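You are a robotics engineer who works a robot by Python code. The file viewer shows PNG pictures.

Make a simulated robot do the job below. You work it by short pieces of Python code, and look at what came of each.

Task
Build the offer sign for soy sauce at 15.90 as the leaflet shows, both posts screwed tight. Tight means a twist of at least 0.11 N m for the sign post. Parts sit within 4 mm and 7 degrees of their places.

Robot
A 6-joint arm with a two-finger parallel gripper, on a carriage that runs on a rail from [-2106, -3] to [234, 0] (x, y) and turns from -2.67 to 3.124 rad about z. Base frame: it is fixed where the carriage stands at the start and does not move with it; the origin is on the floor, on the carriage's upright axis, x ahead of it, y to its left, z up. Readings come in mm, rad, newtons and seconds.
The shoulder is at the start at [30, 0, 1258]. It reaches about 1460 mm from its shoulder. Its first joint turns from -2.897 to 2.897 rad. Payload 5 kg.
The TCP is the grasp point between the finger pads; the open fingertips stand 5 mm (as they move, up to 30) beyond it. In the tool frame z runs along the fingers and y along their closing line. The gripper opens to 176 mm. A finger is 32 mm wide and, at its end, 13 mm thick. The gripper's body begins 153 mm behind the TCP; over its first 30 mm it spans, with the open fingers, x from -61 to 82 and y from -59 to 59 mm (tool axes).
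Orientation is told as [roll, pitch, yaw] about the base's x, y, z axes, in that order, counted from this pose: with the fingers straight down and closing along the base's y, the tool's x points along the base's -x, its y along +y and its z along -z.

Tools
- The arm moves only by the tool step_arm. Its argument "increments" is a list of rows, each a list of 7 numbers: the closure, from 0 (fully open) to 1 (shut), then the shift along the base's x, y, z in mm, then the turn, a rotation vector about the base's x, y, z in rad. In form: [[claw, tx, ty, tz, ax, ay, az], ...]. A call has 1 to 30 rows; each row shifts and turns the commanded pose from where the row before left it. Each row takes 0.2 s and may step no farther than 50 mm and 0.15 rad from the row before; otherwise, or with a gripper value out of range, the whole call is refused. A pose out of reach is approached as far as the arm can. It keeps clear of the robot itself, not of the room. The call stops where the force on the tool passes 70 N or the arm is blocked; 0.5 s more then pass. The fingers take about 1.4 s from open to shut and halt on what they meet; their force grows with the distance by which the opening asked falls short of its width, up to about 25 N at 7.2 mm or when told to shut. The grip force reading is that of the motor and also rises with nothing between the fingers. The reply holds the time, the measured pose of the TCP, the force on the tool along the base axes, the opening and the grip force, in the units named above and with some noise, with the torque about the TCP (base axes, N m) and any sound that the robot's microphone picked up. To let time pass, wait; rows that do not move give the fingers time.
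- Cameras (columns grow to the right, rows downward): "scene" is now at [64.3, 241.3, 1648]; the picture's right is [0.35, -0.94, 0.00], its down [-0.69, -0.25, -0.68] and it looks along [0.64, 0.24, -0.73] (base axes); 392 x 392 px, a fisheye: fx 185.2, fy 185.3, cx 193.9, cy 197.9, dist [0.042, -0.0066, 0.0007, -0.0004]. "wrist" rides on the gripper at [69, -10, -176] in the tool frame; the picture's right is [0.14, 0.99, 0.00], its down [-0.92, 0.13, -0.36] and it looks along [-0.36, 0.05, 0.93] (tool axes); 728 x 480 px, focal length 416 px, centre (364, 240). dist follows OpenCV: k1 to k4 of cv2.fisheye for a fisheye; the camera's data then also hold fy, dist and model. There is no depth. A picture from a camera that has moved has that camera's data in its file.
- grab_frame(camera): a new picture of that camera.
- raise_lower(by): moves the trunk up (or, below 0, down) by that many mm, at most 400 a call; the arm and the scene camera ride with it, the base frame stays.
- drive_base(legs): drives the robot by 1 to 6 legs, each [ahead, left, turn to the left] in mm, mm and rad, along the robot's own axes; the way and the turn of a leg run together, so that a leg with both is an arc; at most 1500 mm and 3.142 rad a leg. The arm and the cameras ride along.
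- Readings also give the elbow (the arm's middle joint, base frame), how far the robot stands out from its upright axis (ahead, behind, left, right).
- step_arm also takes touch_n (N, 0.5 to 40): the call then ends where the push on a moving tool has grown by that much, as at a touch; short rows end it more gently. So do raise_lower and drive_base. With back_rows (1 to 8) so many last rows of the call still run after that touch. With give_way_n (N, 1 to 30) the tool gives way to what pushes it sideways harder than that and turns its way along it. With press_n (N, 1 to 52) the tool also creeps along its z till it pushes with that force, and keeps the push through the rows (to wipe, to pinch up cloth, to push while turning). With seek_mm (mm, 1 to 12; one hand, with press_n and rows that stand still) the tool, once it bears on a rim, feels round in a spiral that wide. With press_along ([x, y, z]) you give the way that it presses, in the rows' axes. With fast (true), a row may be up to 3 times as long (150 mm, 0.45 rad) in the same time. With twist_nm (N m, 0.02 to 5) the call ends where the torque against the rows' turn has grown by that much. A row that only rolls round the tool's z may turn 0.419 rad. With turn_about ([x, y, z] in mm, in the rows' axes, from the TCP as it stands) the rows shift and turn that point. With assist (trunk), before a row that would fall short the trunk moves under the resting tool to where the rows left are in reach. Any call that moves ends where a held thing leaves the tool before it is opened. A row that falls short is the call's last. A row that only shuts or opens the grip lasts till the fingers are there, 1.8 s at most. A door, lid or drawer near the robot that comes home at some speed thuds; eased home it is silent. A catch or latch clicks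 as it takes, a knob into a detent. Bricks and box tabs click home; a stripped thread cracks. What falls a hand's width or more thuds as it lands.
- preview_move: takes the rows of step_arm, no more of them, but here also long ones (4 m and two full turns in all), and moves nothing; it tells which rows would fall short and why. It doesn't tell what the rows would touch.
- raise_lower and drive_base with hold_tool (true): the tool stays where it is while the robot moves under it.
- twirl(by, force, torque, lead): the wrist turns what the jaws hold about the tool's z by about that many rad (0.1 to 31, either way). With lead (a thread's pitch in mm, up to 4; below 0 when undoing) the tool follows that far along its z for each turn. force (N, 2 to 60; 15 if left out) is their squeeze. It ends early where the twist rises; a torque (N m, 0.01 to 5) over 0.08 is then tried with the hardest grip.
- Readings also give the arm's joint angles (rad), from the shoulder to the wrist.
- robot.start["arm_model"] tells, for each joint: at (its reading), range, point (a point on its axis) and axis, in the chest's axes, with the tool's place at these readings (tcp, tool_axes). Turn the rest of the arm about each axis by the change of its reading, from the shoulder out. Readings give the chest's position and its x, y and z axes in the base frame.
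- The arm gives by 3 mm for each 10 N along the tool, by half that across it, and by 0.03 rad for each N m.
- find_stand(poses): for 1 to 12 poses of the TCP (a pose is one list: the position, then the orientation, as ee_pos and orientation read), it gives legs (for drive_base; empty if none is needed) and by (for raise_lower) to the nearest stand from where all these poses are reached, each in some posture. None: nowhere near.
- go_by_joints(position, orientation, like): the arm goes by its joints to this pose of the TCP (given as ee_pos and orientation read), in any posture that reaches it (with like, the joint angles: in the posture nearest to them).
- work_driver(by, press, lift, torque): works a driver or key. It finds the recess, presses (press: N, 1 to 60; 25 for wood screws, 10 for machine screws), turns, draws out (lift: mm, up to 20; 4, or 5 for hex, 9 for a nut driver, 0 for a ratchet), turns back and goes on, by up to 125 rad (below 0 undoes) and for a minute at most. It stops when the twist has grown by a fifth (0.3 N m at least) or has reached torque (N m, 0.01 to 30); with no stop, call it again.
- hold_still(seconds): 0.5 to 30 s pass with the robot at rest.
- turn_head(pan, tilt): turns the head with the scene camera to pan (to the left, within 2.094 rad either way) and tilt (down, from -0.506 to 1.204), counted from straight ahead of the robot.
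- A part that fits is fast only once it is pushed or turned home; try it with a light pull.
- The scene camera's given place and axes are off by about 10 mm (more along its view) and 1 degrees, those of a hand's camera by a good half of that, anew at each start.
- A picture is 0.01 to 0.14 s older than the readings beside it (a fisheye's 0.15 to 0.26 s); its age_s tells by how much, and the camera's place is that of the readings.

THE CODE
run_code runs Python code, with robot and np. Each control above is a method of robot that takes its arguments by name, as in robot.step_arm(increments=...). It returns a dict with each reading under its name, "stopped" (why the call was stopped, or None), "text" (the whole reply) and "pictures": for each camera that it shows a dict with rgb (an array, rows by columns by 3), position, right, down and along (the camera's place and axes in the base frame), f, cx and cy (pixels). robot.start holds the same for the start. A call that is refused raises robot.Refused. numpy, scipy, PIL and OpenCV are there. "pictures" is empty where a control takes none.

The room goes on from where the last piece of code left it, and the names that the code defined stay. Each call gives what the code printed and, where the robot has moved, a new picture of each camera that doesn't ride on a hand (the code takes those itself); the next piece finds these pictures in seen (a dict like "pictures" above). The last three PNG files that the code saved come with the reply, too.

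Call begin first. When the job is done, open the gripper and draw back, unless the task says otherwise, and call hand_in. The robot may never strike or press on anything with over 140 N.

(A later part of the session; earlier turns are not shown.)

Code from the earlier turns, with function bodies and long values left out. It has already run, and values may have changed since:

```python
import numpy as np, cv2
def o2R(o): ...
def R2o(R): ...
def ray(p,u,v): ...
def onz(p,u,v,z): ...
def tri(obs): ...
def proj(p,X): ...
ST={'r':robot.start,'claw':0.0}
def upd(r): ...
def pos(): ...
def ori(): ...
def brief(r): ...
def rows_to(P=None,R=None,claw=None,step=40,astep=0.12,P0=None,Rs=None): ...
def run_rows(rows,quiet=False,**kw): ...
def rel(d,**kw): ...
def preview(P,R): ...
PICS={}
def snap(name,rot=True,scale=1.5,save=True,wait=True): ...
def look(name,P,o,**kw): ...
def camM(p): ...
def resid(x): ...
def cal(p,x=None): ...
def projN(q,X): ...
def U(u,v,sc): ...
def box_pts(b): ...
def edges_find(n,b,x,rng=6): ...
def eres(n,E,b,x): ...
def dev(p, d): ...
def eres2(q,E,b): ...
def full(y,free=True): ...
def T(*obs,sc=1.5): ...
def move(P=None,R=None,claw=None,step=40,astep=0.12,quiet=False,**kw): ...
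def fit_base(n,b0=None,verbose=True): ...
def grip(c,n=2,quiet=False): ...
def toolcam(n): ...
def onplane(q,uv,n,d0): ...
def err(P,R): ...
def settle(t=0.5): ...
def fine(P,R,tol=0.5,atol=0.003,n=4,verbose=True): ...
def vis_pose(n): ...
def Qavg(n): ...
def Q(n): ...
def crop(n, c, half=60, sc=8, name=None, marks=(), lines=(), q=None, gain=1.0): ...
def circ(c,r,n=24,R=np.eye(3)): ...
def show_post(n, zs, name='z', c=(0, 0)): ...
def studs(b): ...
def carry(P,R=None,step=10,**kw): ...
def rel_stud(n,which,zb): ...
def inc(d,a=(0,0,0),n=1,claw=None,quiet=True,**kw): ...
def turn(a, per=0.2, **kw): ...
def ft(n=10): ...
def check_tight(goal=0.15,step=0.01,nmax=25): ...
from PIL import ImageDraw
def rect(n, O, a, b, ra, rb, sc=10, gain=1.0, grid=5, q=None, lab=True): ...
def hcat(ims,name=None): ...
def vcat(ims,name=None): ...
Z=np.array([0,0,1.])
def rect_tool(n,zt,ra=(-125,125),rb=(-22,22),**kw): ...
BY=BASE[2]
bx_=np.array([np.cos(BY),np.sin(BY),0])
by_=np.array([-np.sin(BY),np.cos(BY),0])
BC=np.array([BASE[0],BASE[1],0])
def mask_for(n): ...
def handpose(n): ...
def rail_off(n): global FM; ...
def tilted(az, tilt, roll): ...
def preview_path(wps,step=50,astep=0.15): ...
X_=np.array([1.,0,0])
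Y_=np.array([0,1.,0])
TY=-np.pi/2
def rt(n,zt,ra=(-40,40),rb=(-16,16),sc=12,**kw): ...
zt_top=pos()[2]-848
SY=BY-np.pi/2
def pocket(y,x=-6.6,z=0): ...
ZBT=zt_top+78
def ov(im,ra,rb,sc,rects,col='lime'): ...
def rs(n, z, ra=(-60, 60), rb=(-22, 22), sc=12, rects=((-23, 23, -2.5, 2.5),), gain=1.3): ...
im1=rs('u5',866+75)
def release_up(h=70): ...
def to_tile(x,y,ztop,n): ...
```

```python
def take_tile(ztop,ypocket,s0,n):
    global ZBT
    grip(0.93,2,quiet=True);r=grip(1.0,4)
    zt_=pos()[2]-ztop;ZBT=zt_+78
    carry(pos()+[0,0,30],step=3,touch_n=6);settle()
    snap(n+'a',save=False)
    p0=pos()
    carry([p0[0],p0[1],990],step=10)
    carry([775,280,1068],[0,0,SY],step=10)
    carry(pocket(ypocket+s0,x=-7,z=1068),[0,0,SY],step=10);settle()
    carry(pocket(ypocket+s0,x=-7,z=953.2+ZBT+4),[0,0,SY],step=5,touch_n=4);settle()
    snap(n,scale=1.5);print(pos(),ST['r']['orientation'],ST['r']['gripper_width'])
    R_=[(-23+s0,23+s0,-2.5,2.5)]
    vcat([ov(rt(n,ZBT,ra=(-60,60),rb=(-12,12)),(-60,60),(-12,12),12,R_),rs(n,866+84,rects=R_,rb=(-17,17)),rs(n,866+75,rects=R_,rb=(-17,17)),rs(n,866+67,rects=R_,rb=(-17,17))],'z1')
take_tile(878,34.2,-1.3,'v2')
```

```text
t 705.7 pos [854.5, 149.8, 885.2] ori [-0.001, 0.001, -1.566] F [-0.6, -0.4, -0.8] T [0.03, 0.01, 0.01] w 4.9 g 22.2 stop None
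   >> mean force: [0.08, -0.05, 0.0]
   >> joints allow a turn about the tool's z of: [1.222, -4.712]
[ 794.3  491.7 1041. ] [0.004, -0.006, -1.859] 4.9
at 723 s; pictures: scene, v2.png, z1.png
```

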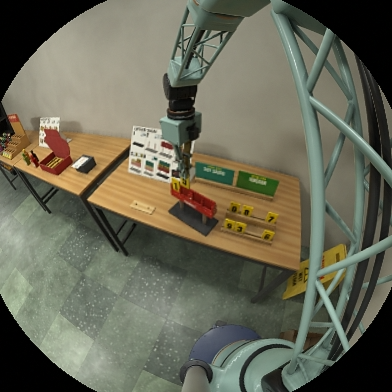

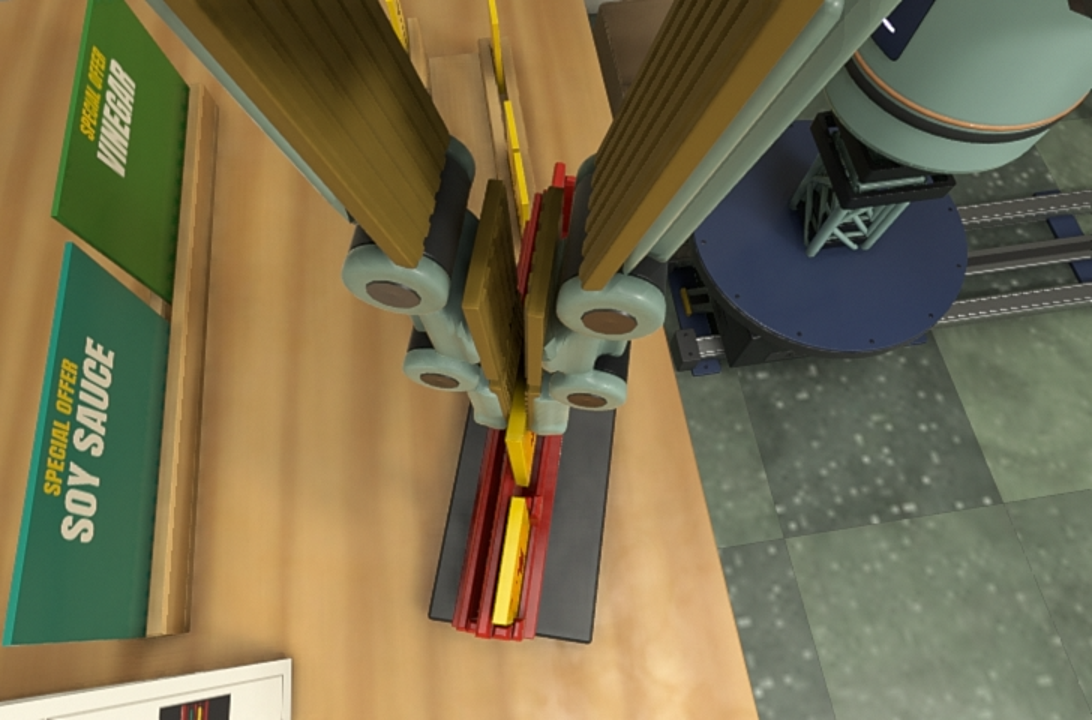

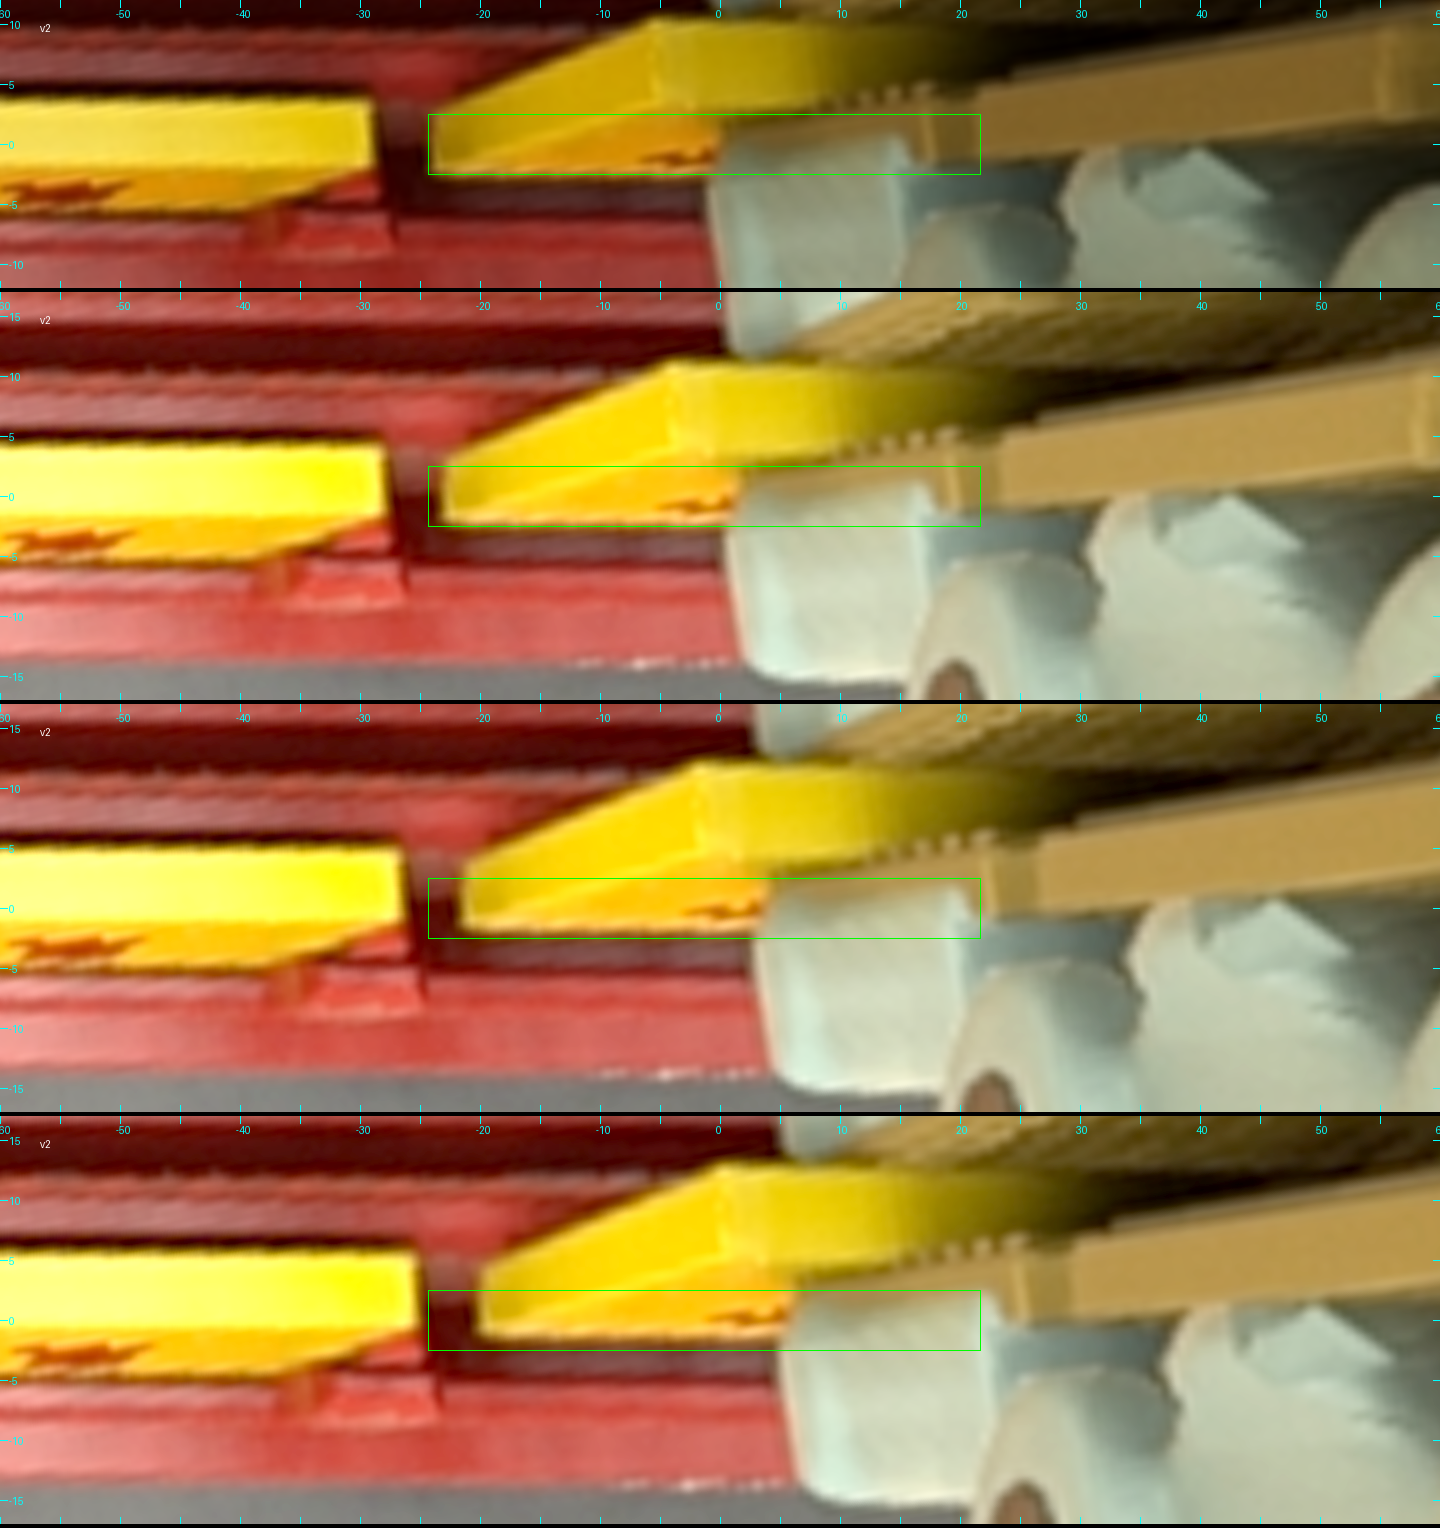

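```python
def put_tile(ds,dt,n):
    inc(dt*bx_-ds*by_+[0,0,-10],n=5,touch_n=3);settle()
    r=inc([0,0,-58],n=29,touch_n=4);F_,T_=ft(2);zb=pos()[2]-ZBT;print('tile bottom',zb,F_,T_)
    if abs(zb-895.5)>2.5:
        snap(n,scale=2);raise RuntimeError('not seated')
    release_up();settle();snap(n,scale=1.5)
put_tile(-0.4,-0.25,'v3')
to_tile(773.4,271.6,848,'w1').save('z1.png')
```

```text
t 731.0 pos [793.0, 491.2, 980.3] ori [0.004, -0.006, -1.859] F [0.5, -0.7, 0.6] T [-0.01, -0.02, 0.0] w 4.9 g 22.1 stop stopped in row 27: the force on the tool changed by as much as was asked; the commanded pose now lies on the row's line, as far along as the tool got
   >> joints allow a turn about the tool's z of: [0.349, -5.585]
   >> stopped in row 27: the force on the tool changed by as much as was asked; the commanded pose now lies on the row's line, as far along as the tool got
tile bottom 895.0999999999999 [ 0.19 -0.16  0.16] [-0.01 -0.04  0.01]
[771.9 271.4 855.5] [0.0, -0.008, -1.574] [-0.466, 0.599, 0.0, 2.19, -0.017, 0.356, 2.056]
at 746 s; pictures: scene, v3.png, w1.png, z1.png
```

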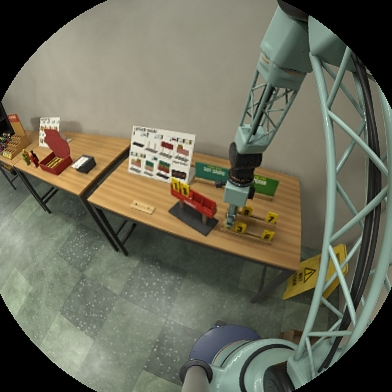

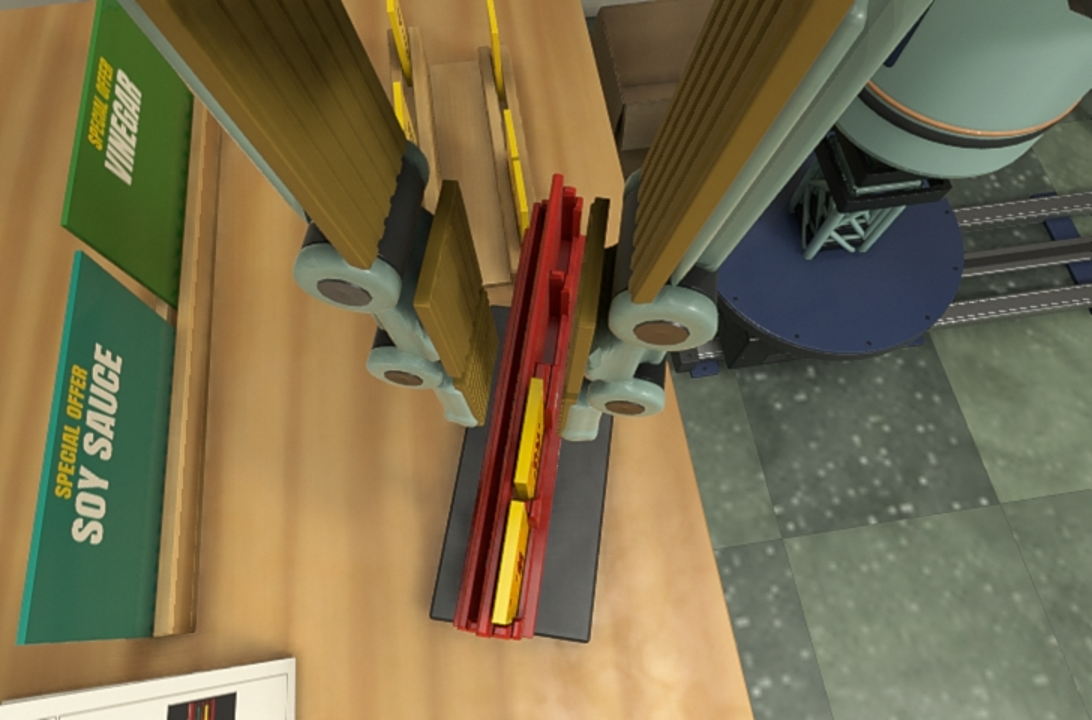

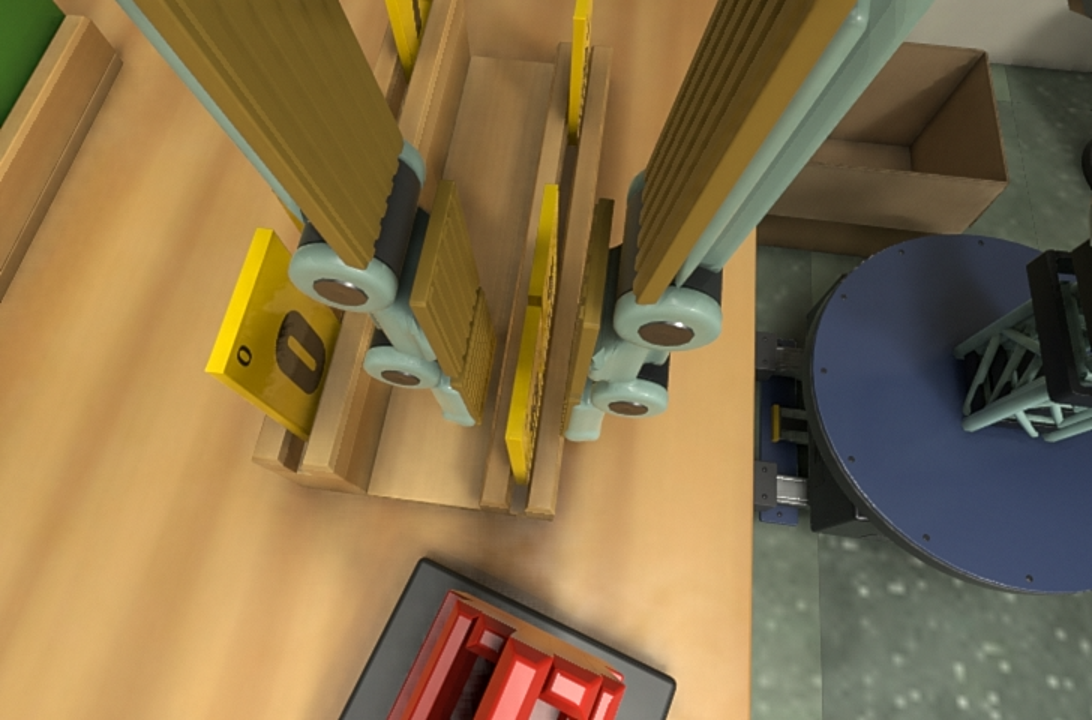

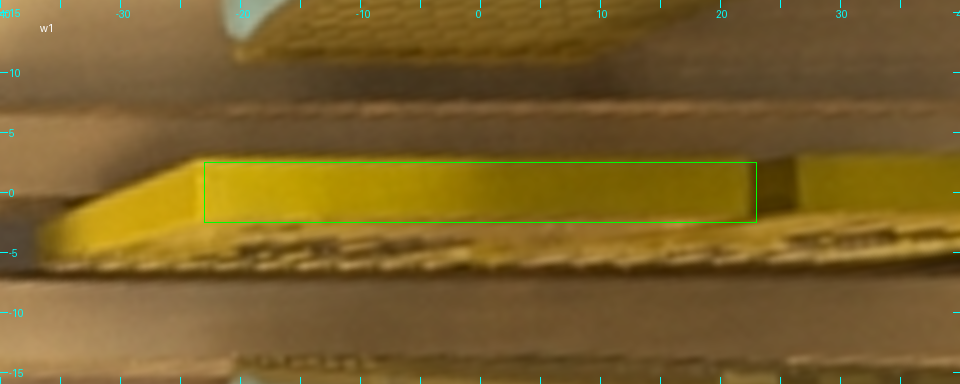

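```python
take_tile(848,-34.2,-0.5,'w2')
```

```text
t 748.1 pos [771.9, 271.4, 855.4] ori [0.0, -0.008, -1.574] F [-0.1, 0.0, -1.0] T [0.03, -0.03, 0.01] w 4.8 g 22.4 stop None
   >> mean force: [-0.05, -0.08, 0.18]
   >> joints allow a turn about the tool's z of: [0.873, -5.061]
[ 774.4  426.9 1041.9] [0.004, -0.007, -1.864] 4.8
at 763 s; pictures: scene, w2.png, z1.png
```

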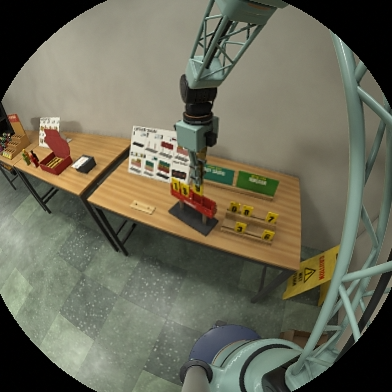

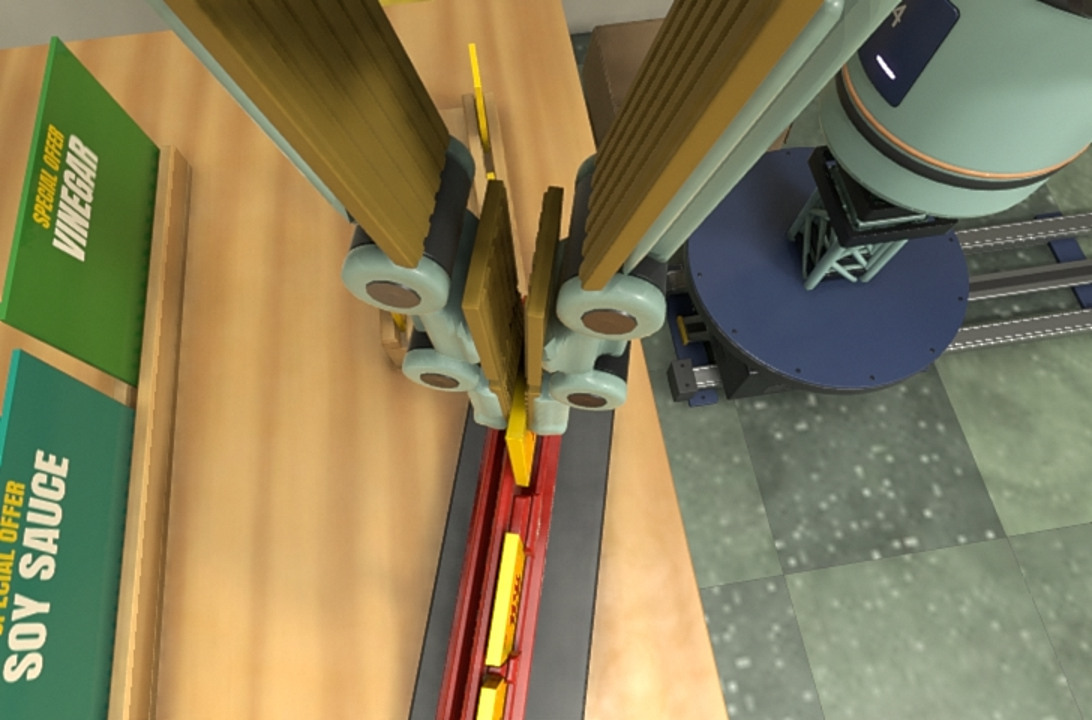

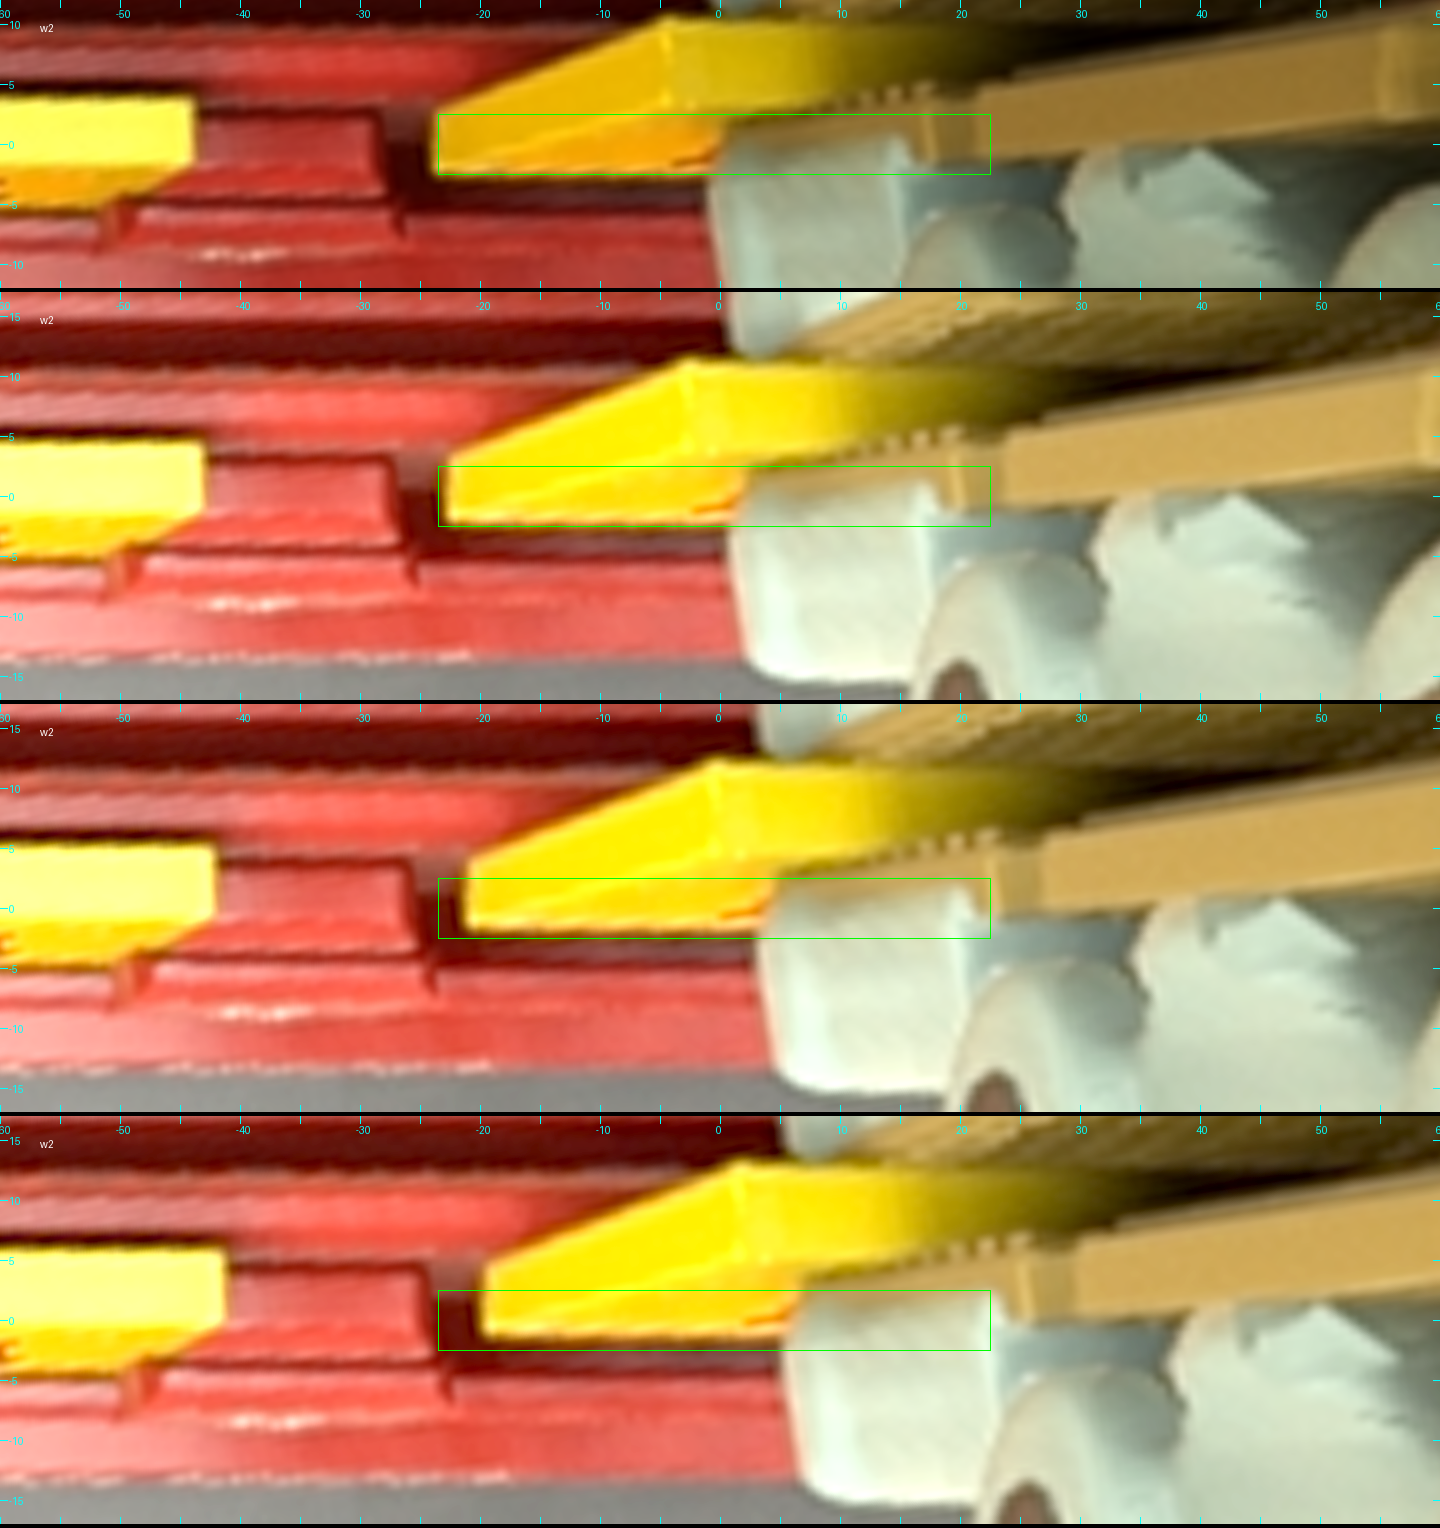

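```python
put_tile(0,0.2,'w3')
to_tile(853.2,271.6,878,'x1').save('z1.png')
```

```text
t 771.0 pos [774.8, 425.9, 980.8] ori [0.004, -0.007, -1.864] F [0.4, 0.1, 0.3] T [0.03, 0.01, 0.04] w 4.8 g 21.9 stop stopped in row 28: the force on the tool changed by as much as was asked; the commanded pose now lies on the row's line, as far along as the tool got
   >> joints allow a turn about the tool's z of: [0.349, -5.411]
   >> stopped in row 28: the force on the tool changed by as much as was asked; the commanded pose now lies on the row's line, as far along as the tool got
tile bottom 895.4 [0.24 0.11 0.01] [ 0.01 -0.01  0.02]
[851.9 270.7 886.2] [0.001, 0.008, -1.569] [-0.407, 0.611, 0.0, 2.021, 0.014, 0.504, 1.965]
at 785 s; pictures: scene, w3.png, x1.png, z1.png
```

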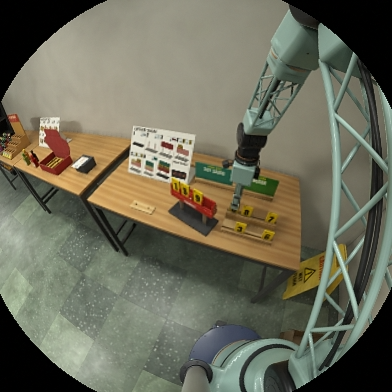

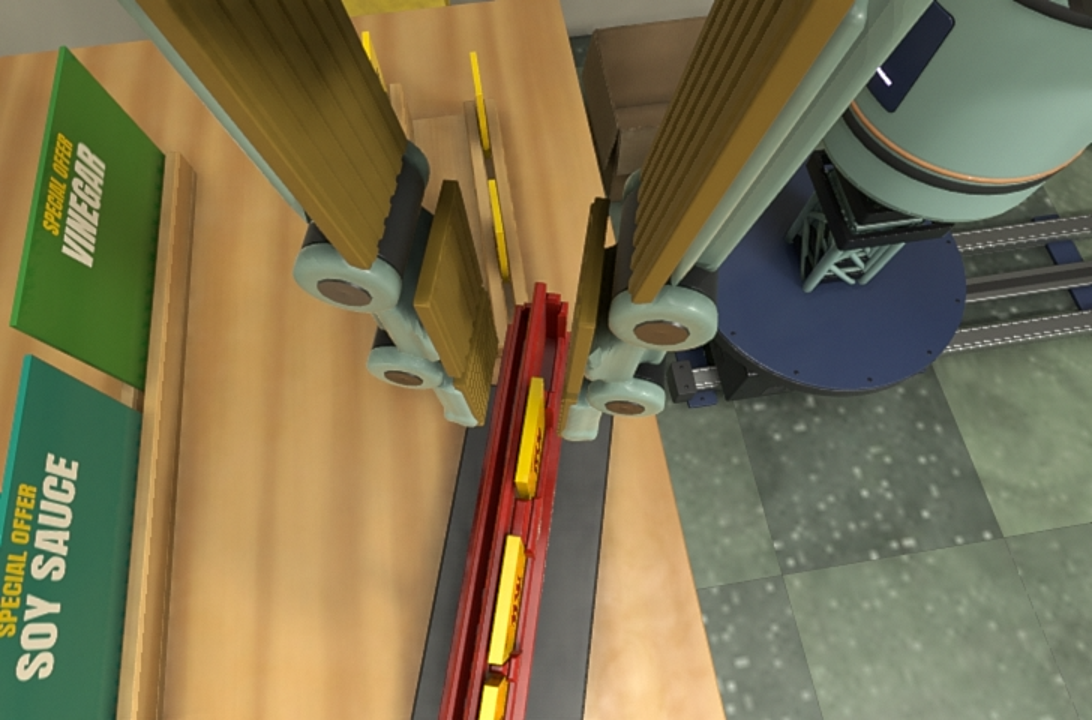

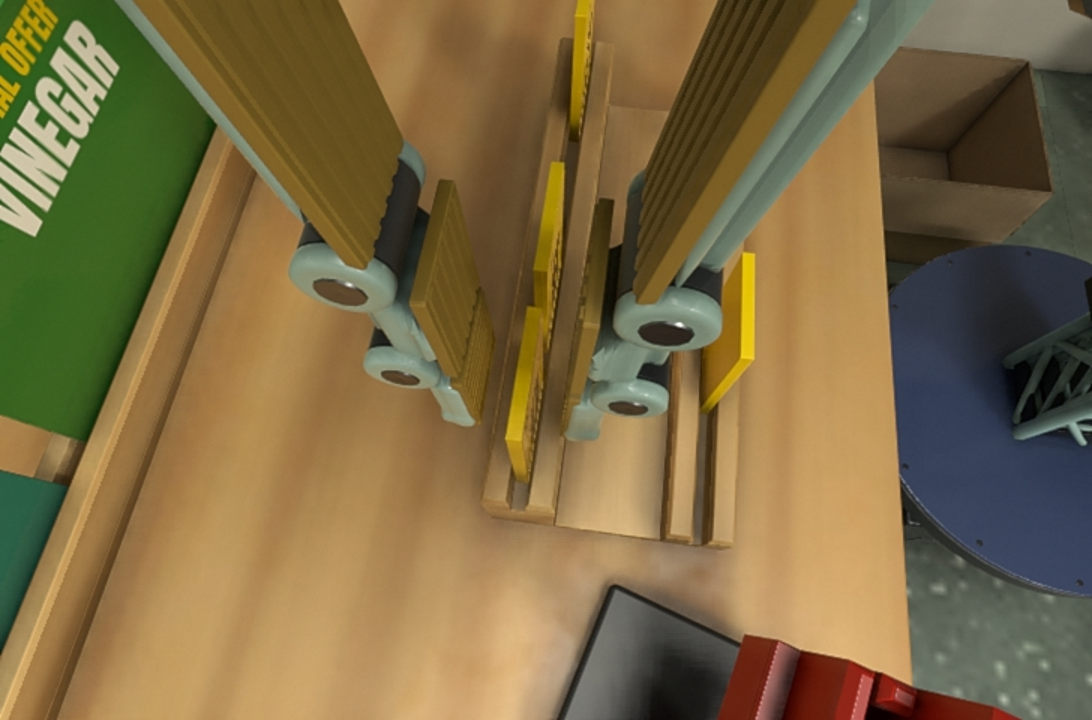

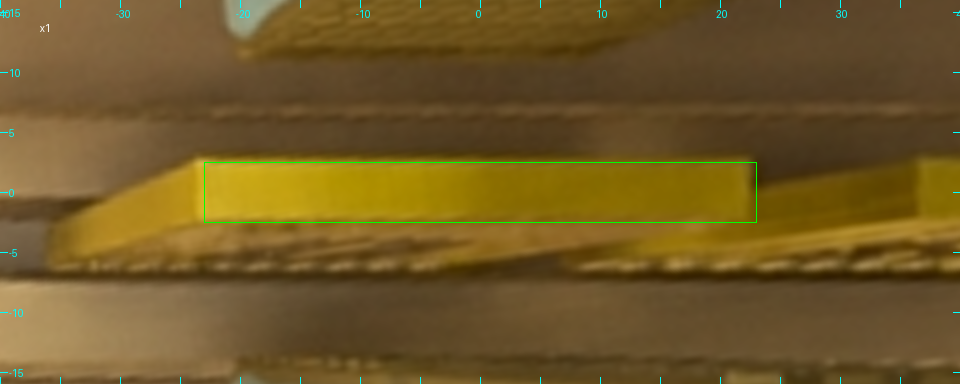

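```python
take_tile(878,-86.7,-0.5,'x2')
```

```text
t 787.6 pos [852.0, 270.7, 886.2] ori [0.001, 0.008, -1.569] F [0.7, -0.1, -0.2] T [0.02, 0.02, -0.01] w 4.8 g 21.5 stop None
   >> mean force: [0.16, -0.04, -0.11]
   >> joints allow a turn about the tool's z of: [1.047, -4.887]
t 797.5 pos [763.6, 355.5, 1070.4] ori [-0.005, 0.002, -1.866] F [0.1, -0.3, 0.4] T [0.03, -0.04, -0.01] w 4.8 g 21.7 stop None
   >> out of reach, approached as far as the arm can: row 9 (row 9: the arm would meet the robot's body; short by 10.0 mm and 0.0 rad)
   >> joints allow a turn about the tool's z of: [0.524, -5.411]
Traceback (most recent call last):
  File "code68", line 1, in <module>
    take_tile(878,-86.7,-0.5,'x2')
    ~~~~~~~~~^^^^^^^^^^^^^^^^^^^^^
  File "code64", line 11, in take_tile
    carry(pocket(ypocket+s0,x=-7,z=1068),[0,0,SY],step=10);settle()
    ~~~~~^^^^^^^^^^^^^^^^^^^^^^^^^^^^^^^^^^^^^^^^^^^^^^^^^
  File "code32", line 7, in carry
    r=move(P,R,step=step,astep=0.06,quiet=True,**kw)
  File "code16", line 6, in move
    brief(r); raise RuntimeError('fell short')
              ^^^^^^^^^^^^^^^^^^^^^^^^^^^^^^^^
RuntimeError: fell short
at 797 s; pictures: scene
```

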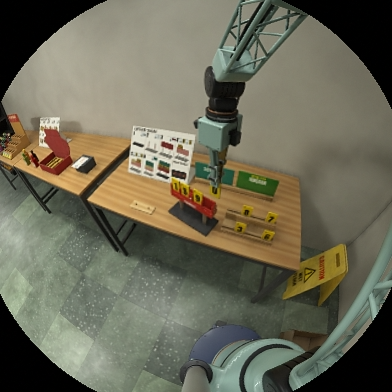

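```python
print(ST['r']['joint angles'])
r=upd(robot.raise_lower(by=110,hold_tool=True));brief(r);print(r['joint angles'],r['chest position'])
s0=-0.5;n='x2'
preview_path([(pocket(-86.7+s0,x=-7,z=1068),[0,0,SY]),(pocket(-86.7+s0,x=-7,z=978),[0,0,SY])],step=15)
```

```text
[-0.586, 0.36, 0.0, 1.976, 0.007, 0.81, 2.449]
t 799.8 pos [762.4, 356.1, 1068.5] ori [-0.005, 0.003, -1.866] F [0.2, 0.6, 0.2] T [0.02, -0.02, -0.02] w 4.8 g 22.0 stop None
[-0.586, 0.482, 0.0, 2.066, 0.01, 0.595, 2.443] [200.2, -0.3, 1211.2]
8 every row is in reach
at 800 s; pictures: scene
```

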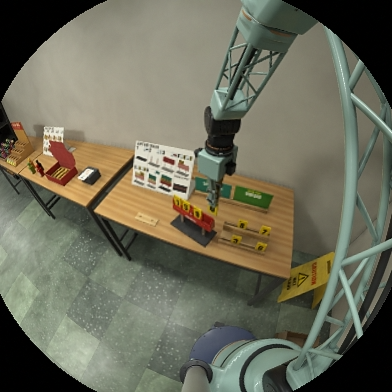

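```python
carry(pocket(-86.7+s0,x=-7,z=1068),[0,0,SY],step=8);settle()
carry(pocket(-86.7+s0,x=-7,z=953.2+ZBT+4),[0,0,SY],step=5,touch_n=4);settle()
snap(n,scale=1.5);print(pos(),ST['r']['orientation'],ST['r']['gripper_width'])
R_=[(-23+s0,23+s0,-2.5,2.5)]
vcat([ov(rt(n,ZBT,ra=(-60,60),rb=(-12,12)),(-60,60),(-12,12),12,R_),rs(n,866+84,rects=R_,rb=(-17,17)),rs(n,866+75,rects=R_,rb=(-17,17)),rs(n,866+67,rects=R_,rb=(-17,17))],'z1')
```

```text
[ 757.7  375.1 1043.6] [0.006, -0.001, -1.859] 4.8
at 804 s; pictures: scene, x2.png, z1.png
```

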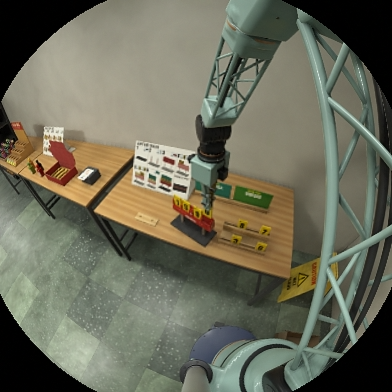

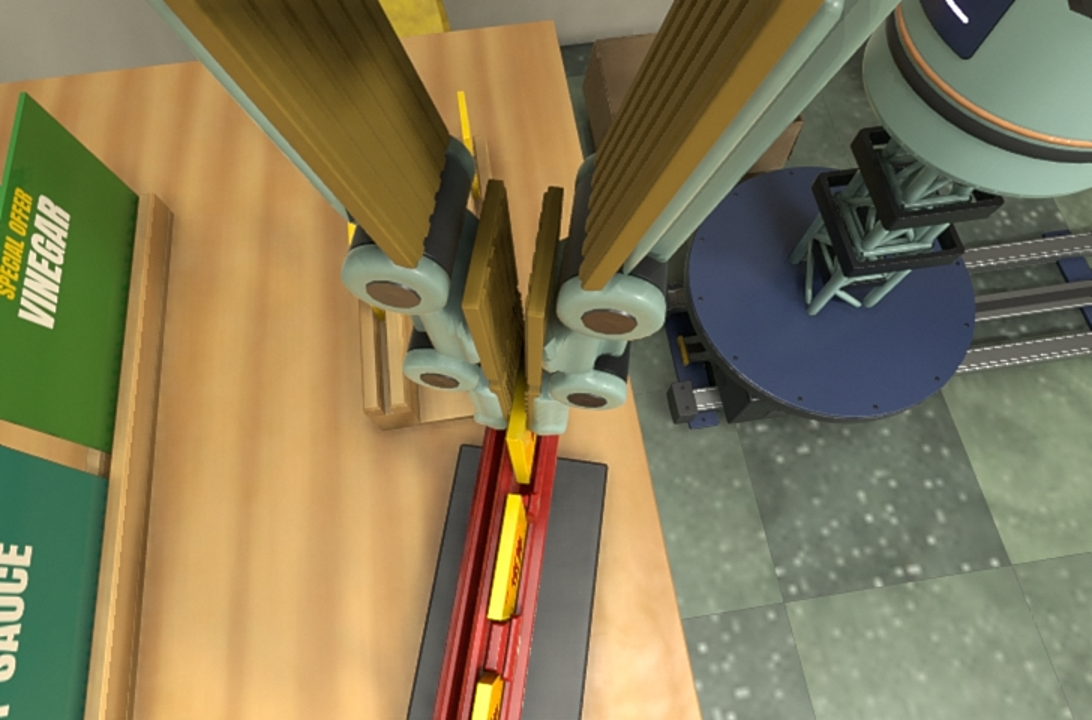

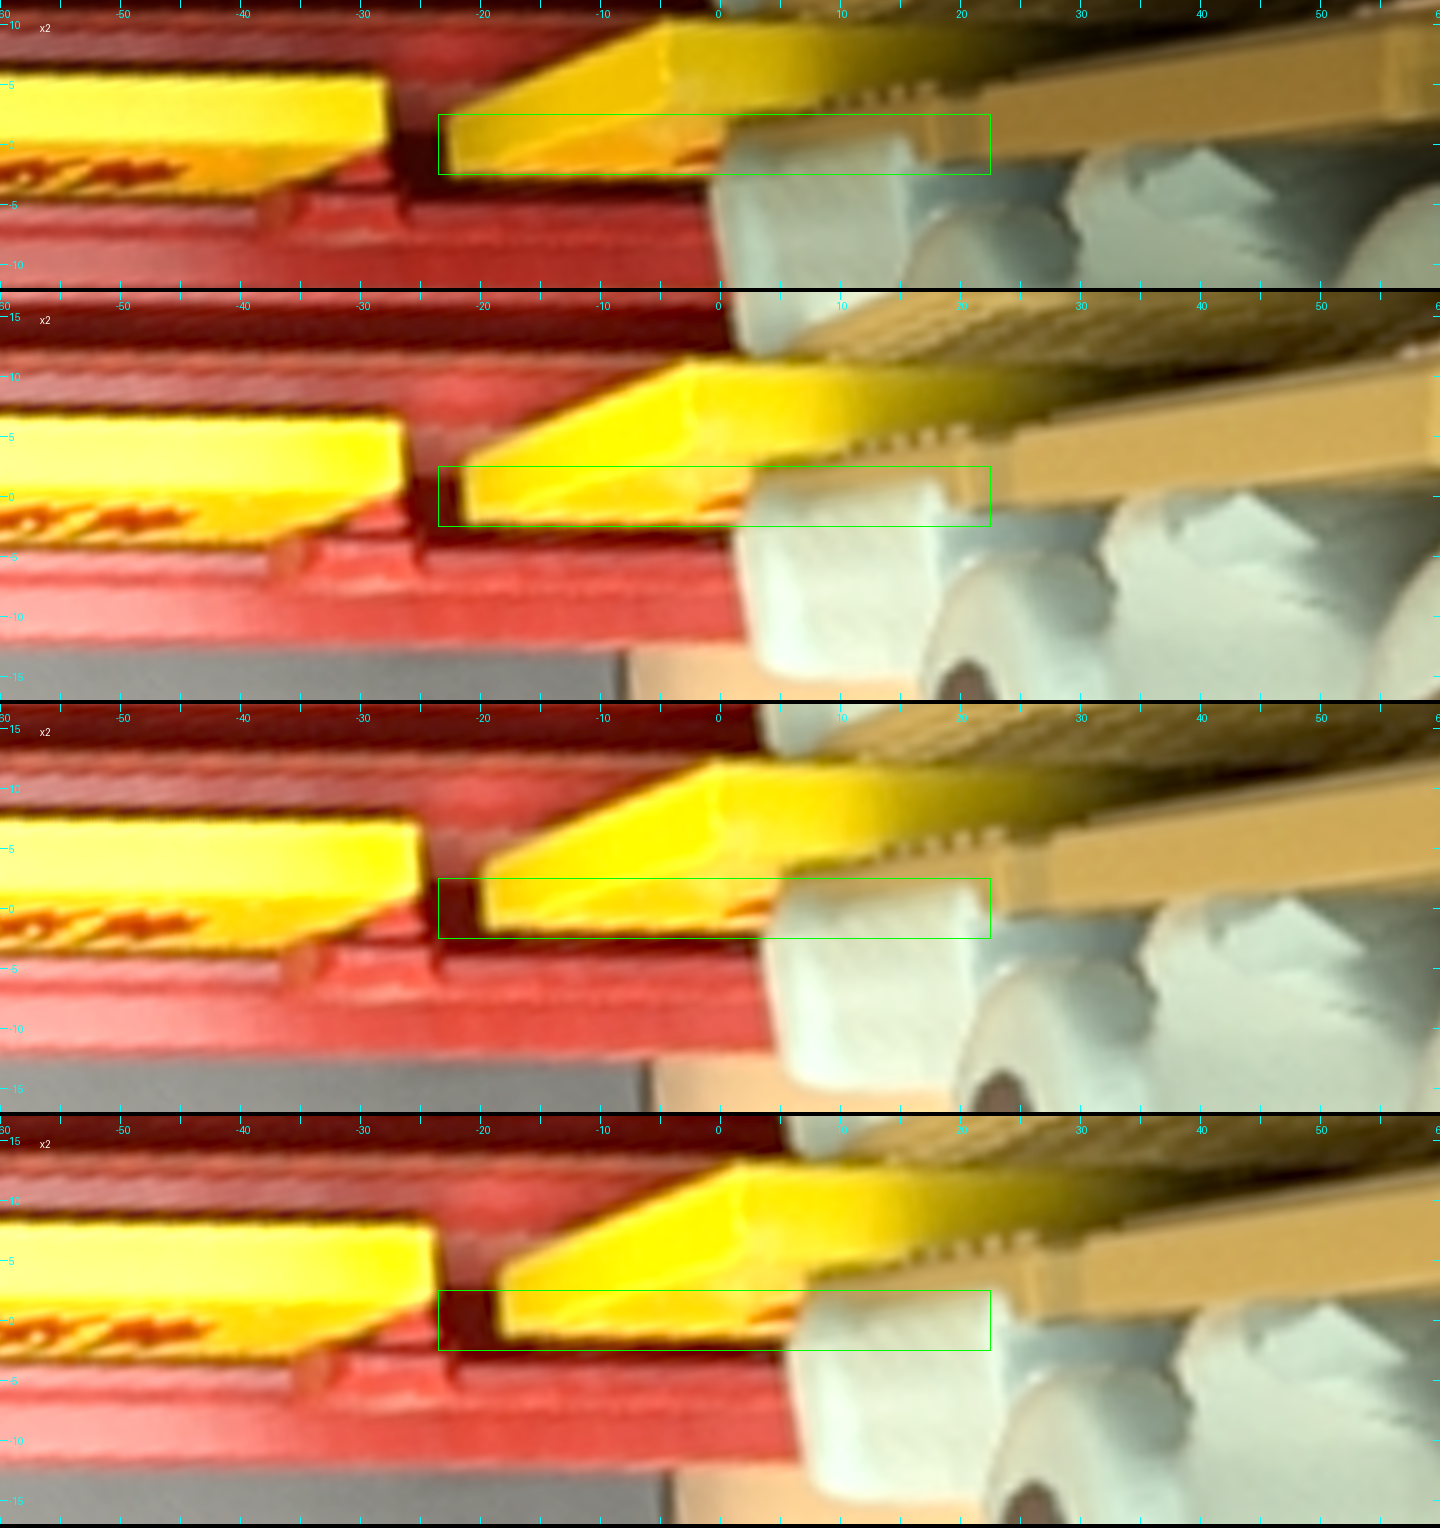

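```python
put_tile(-0.7,1.8,'x3')
move([900,400,1060],[0,0,-0.3],quiet=True,claw=0.8)
move([1000,431,1040],[0,0,0.8],quiet=True)
move([1046,431,1000],[0,0,np.pi/2],quiet=True);settle()
move([1046,431,960],[0,0,np.pi/2],quiet=True,step=20);settle()
snap('k2',scale=2);print(pos(),ST['r']['orientation'],ST['r']['joint angles'])
vcat([rect(n,[1046,431,904],-Y_,X_,(-125,125),(-15,15),sc=6,gain=1.2) for n in('k1','k2','u4','v3','c13')],'z2')
```

```text
t 811.7 pos [760.1, 375.7, 981.3] ori [0.006, 0.0, -1.857] F [0.3, 0.4, -0.5] T [0.02, 0.0, 0.03] w 4.8 g 21.9 stop stopped in row 28: the force on the tool changed by as much as was asked; the commanded pose now lies on the row's line, as far along as the tool got
   >> joints allow a turn about the tool's z of: [0.524, -5.411]
   >> stopped in row 28: the force on the tool changed by as much as was asked; the commanded pose now lies on the row's line, as far along as the tool got
tile bottom 895.0999999999999 [-0.09  0.1  -0.15] [ 0.01 -0.01  0.01]
[1046.   430.8  960.8] [0.0, -0.001, 1.569] [-0.483, 0.913, 0.0, 1.386, 0.003, 0.841, -1.089]
at 829 s; pictures: scene, x3.png, k2.png, z2.png
```

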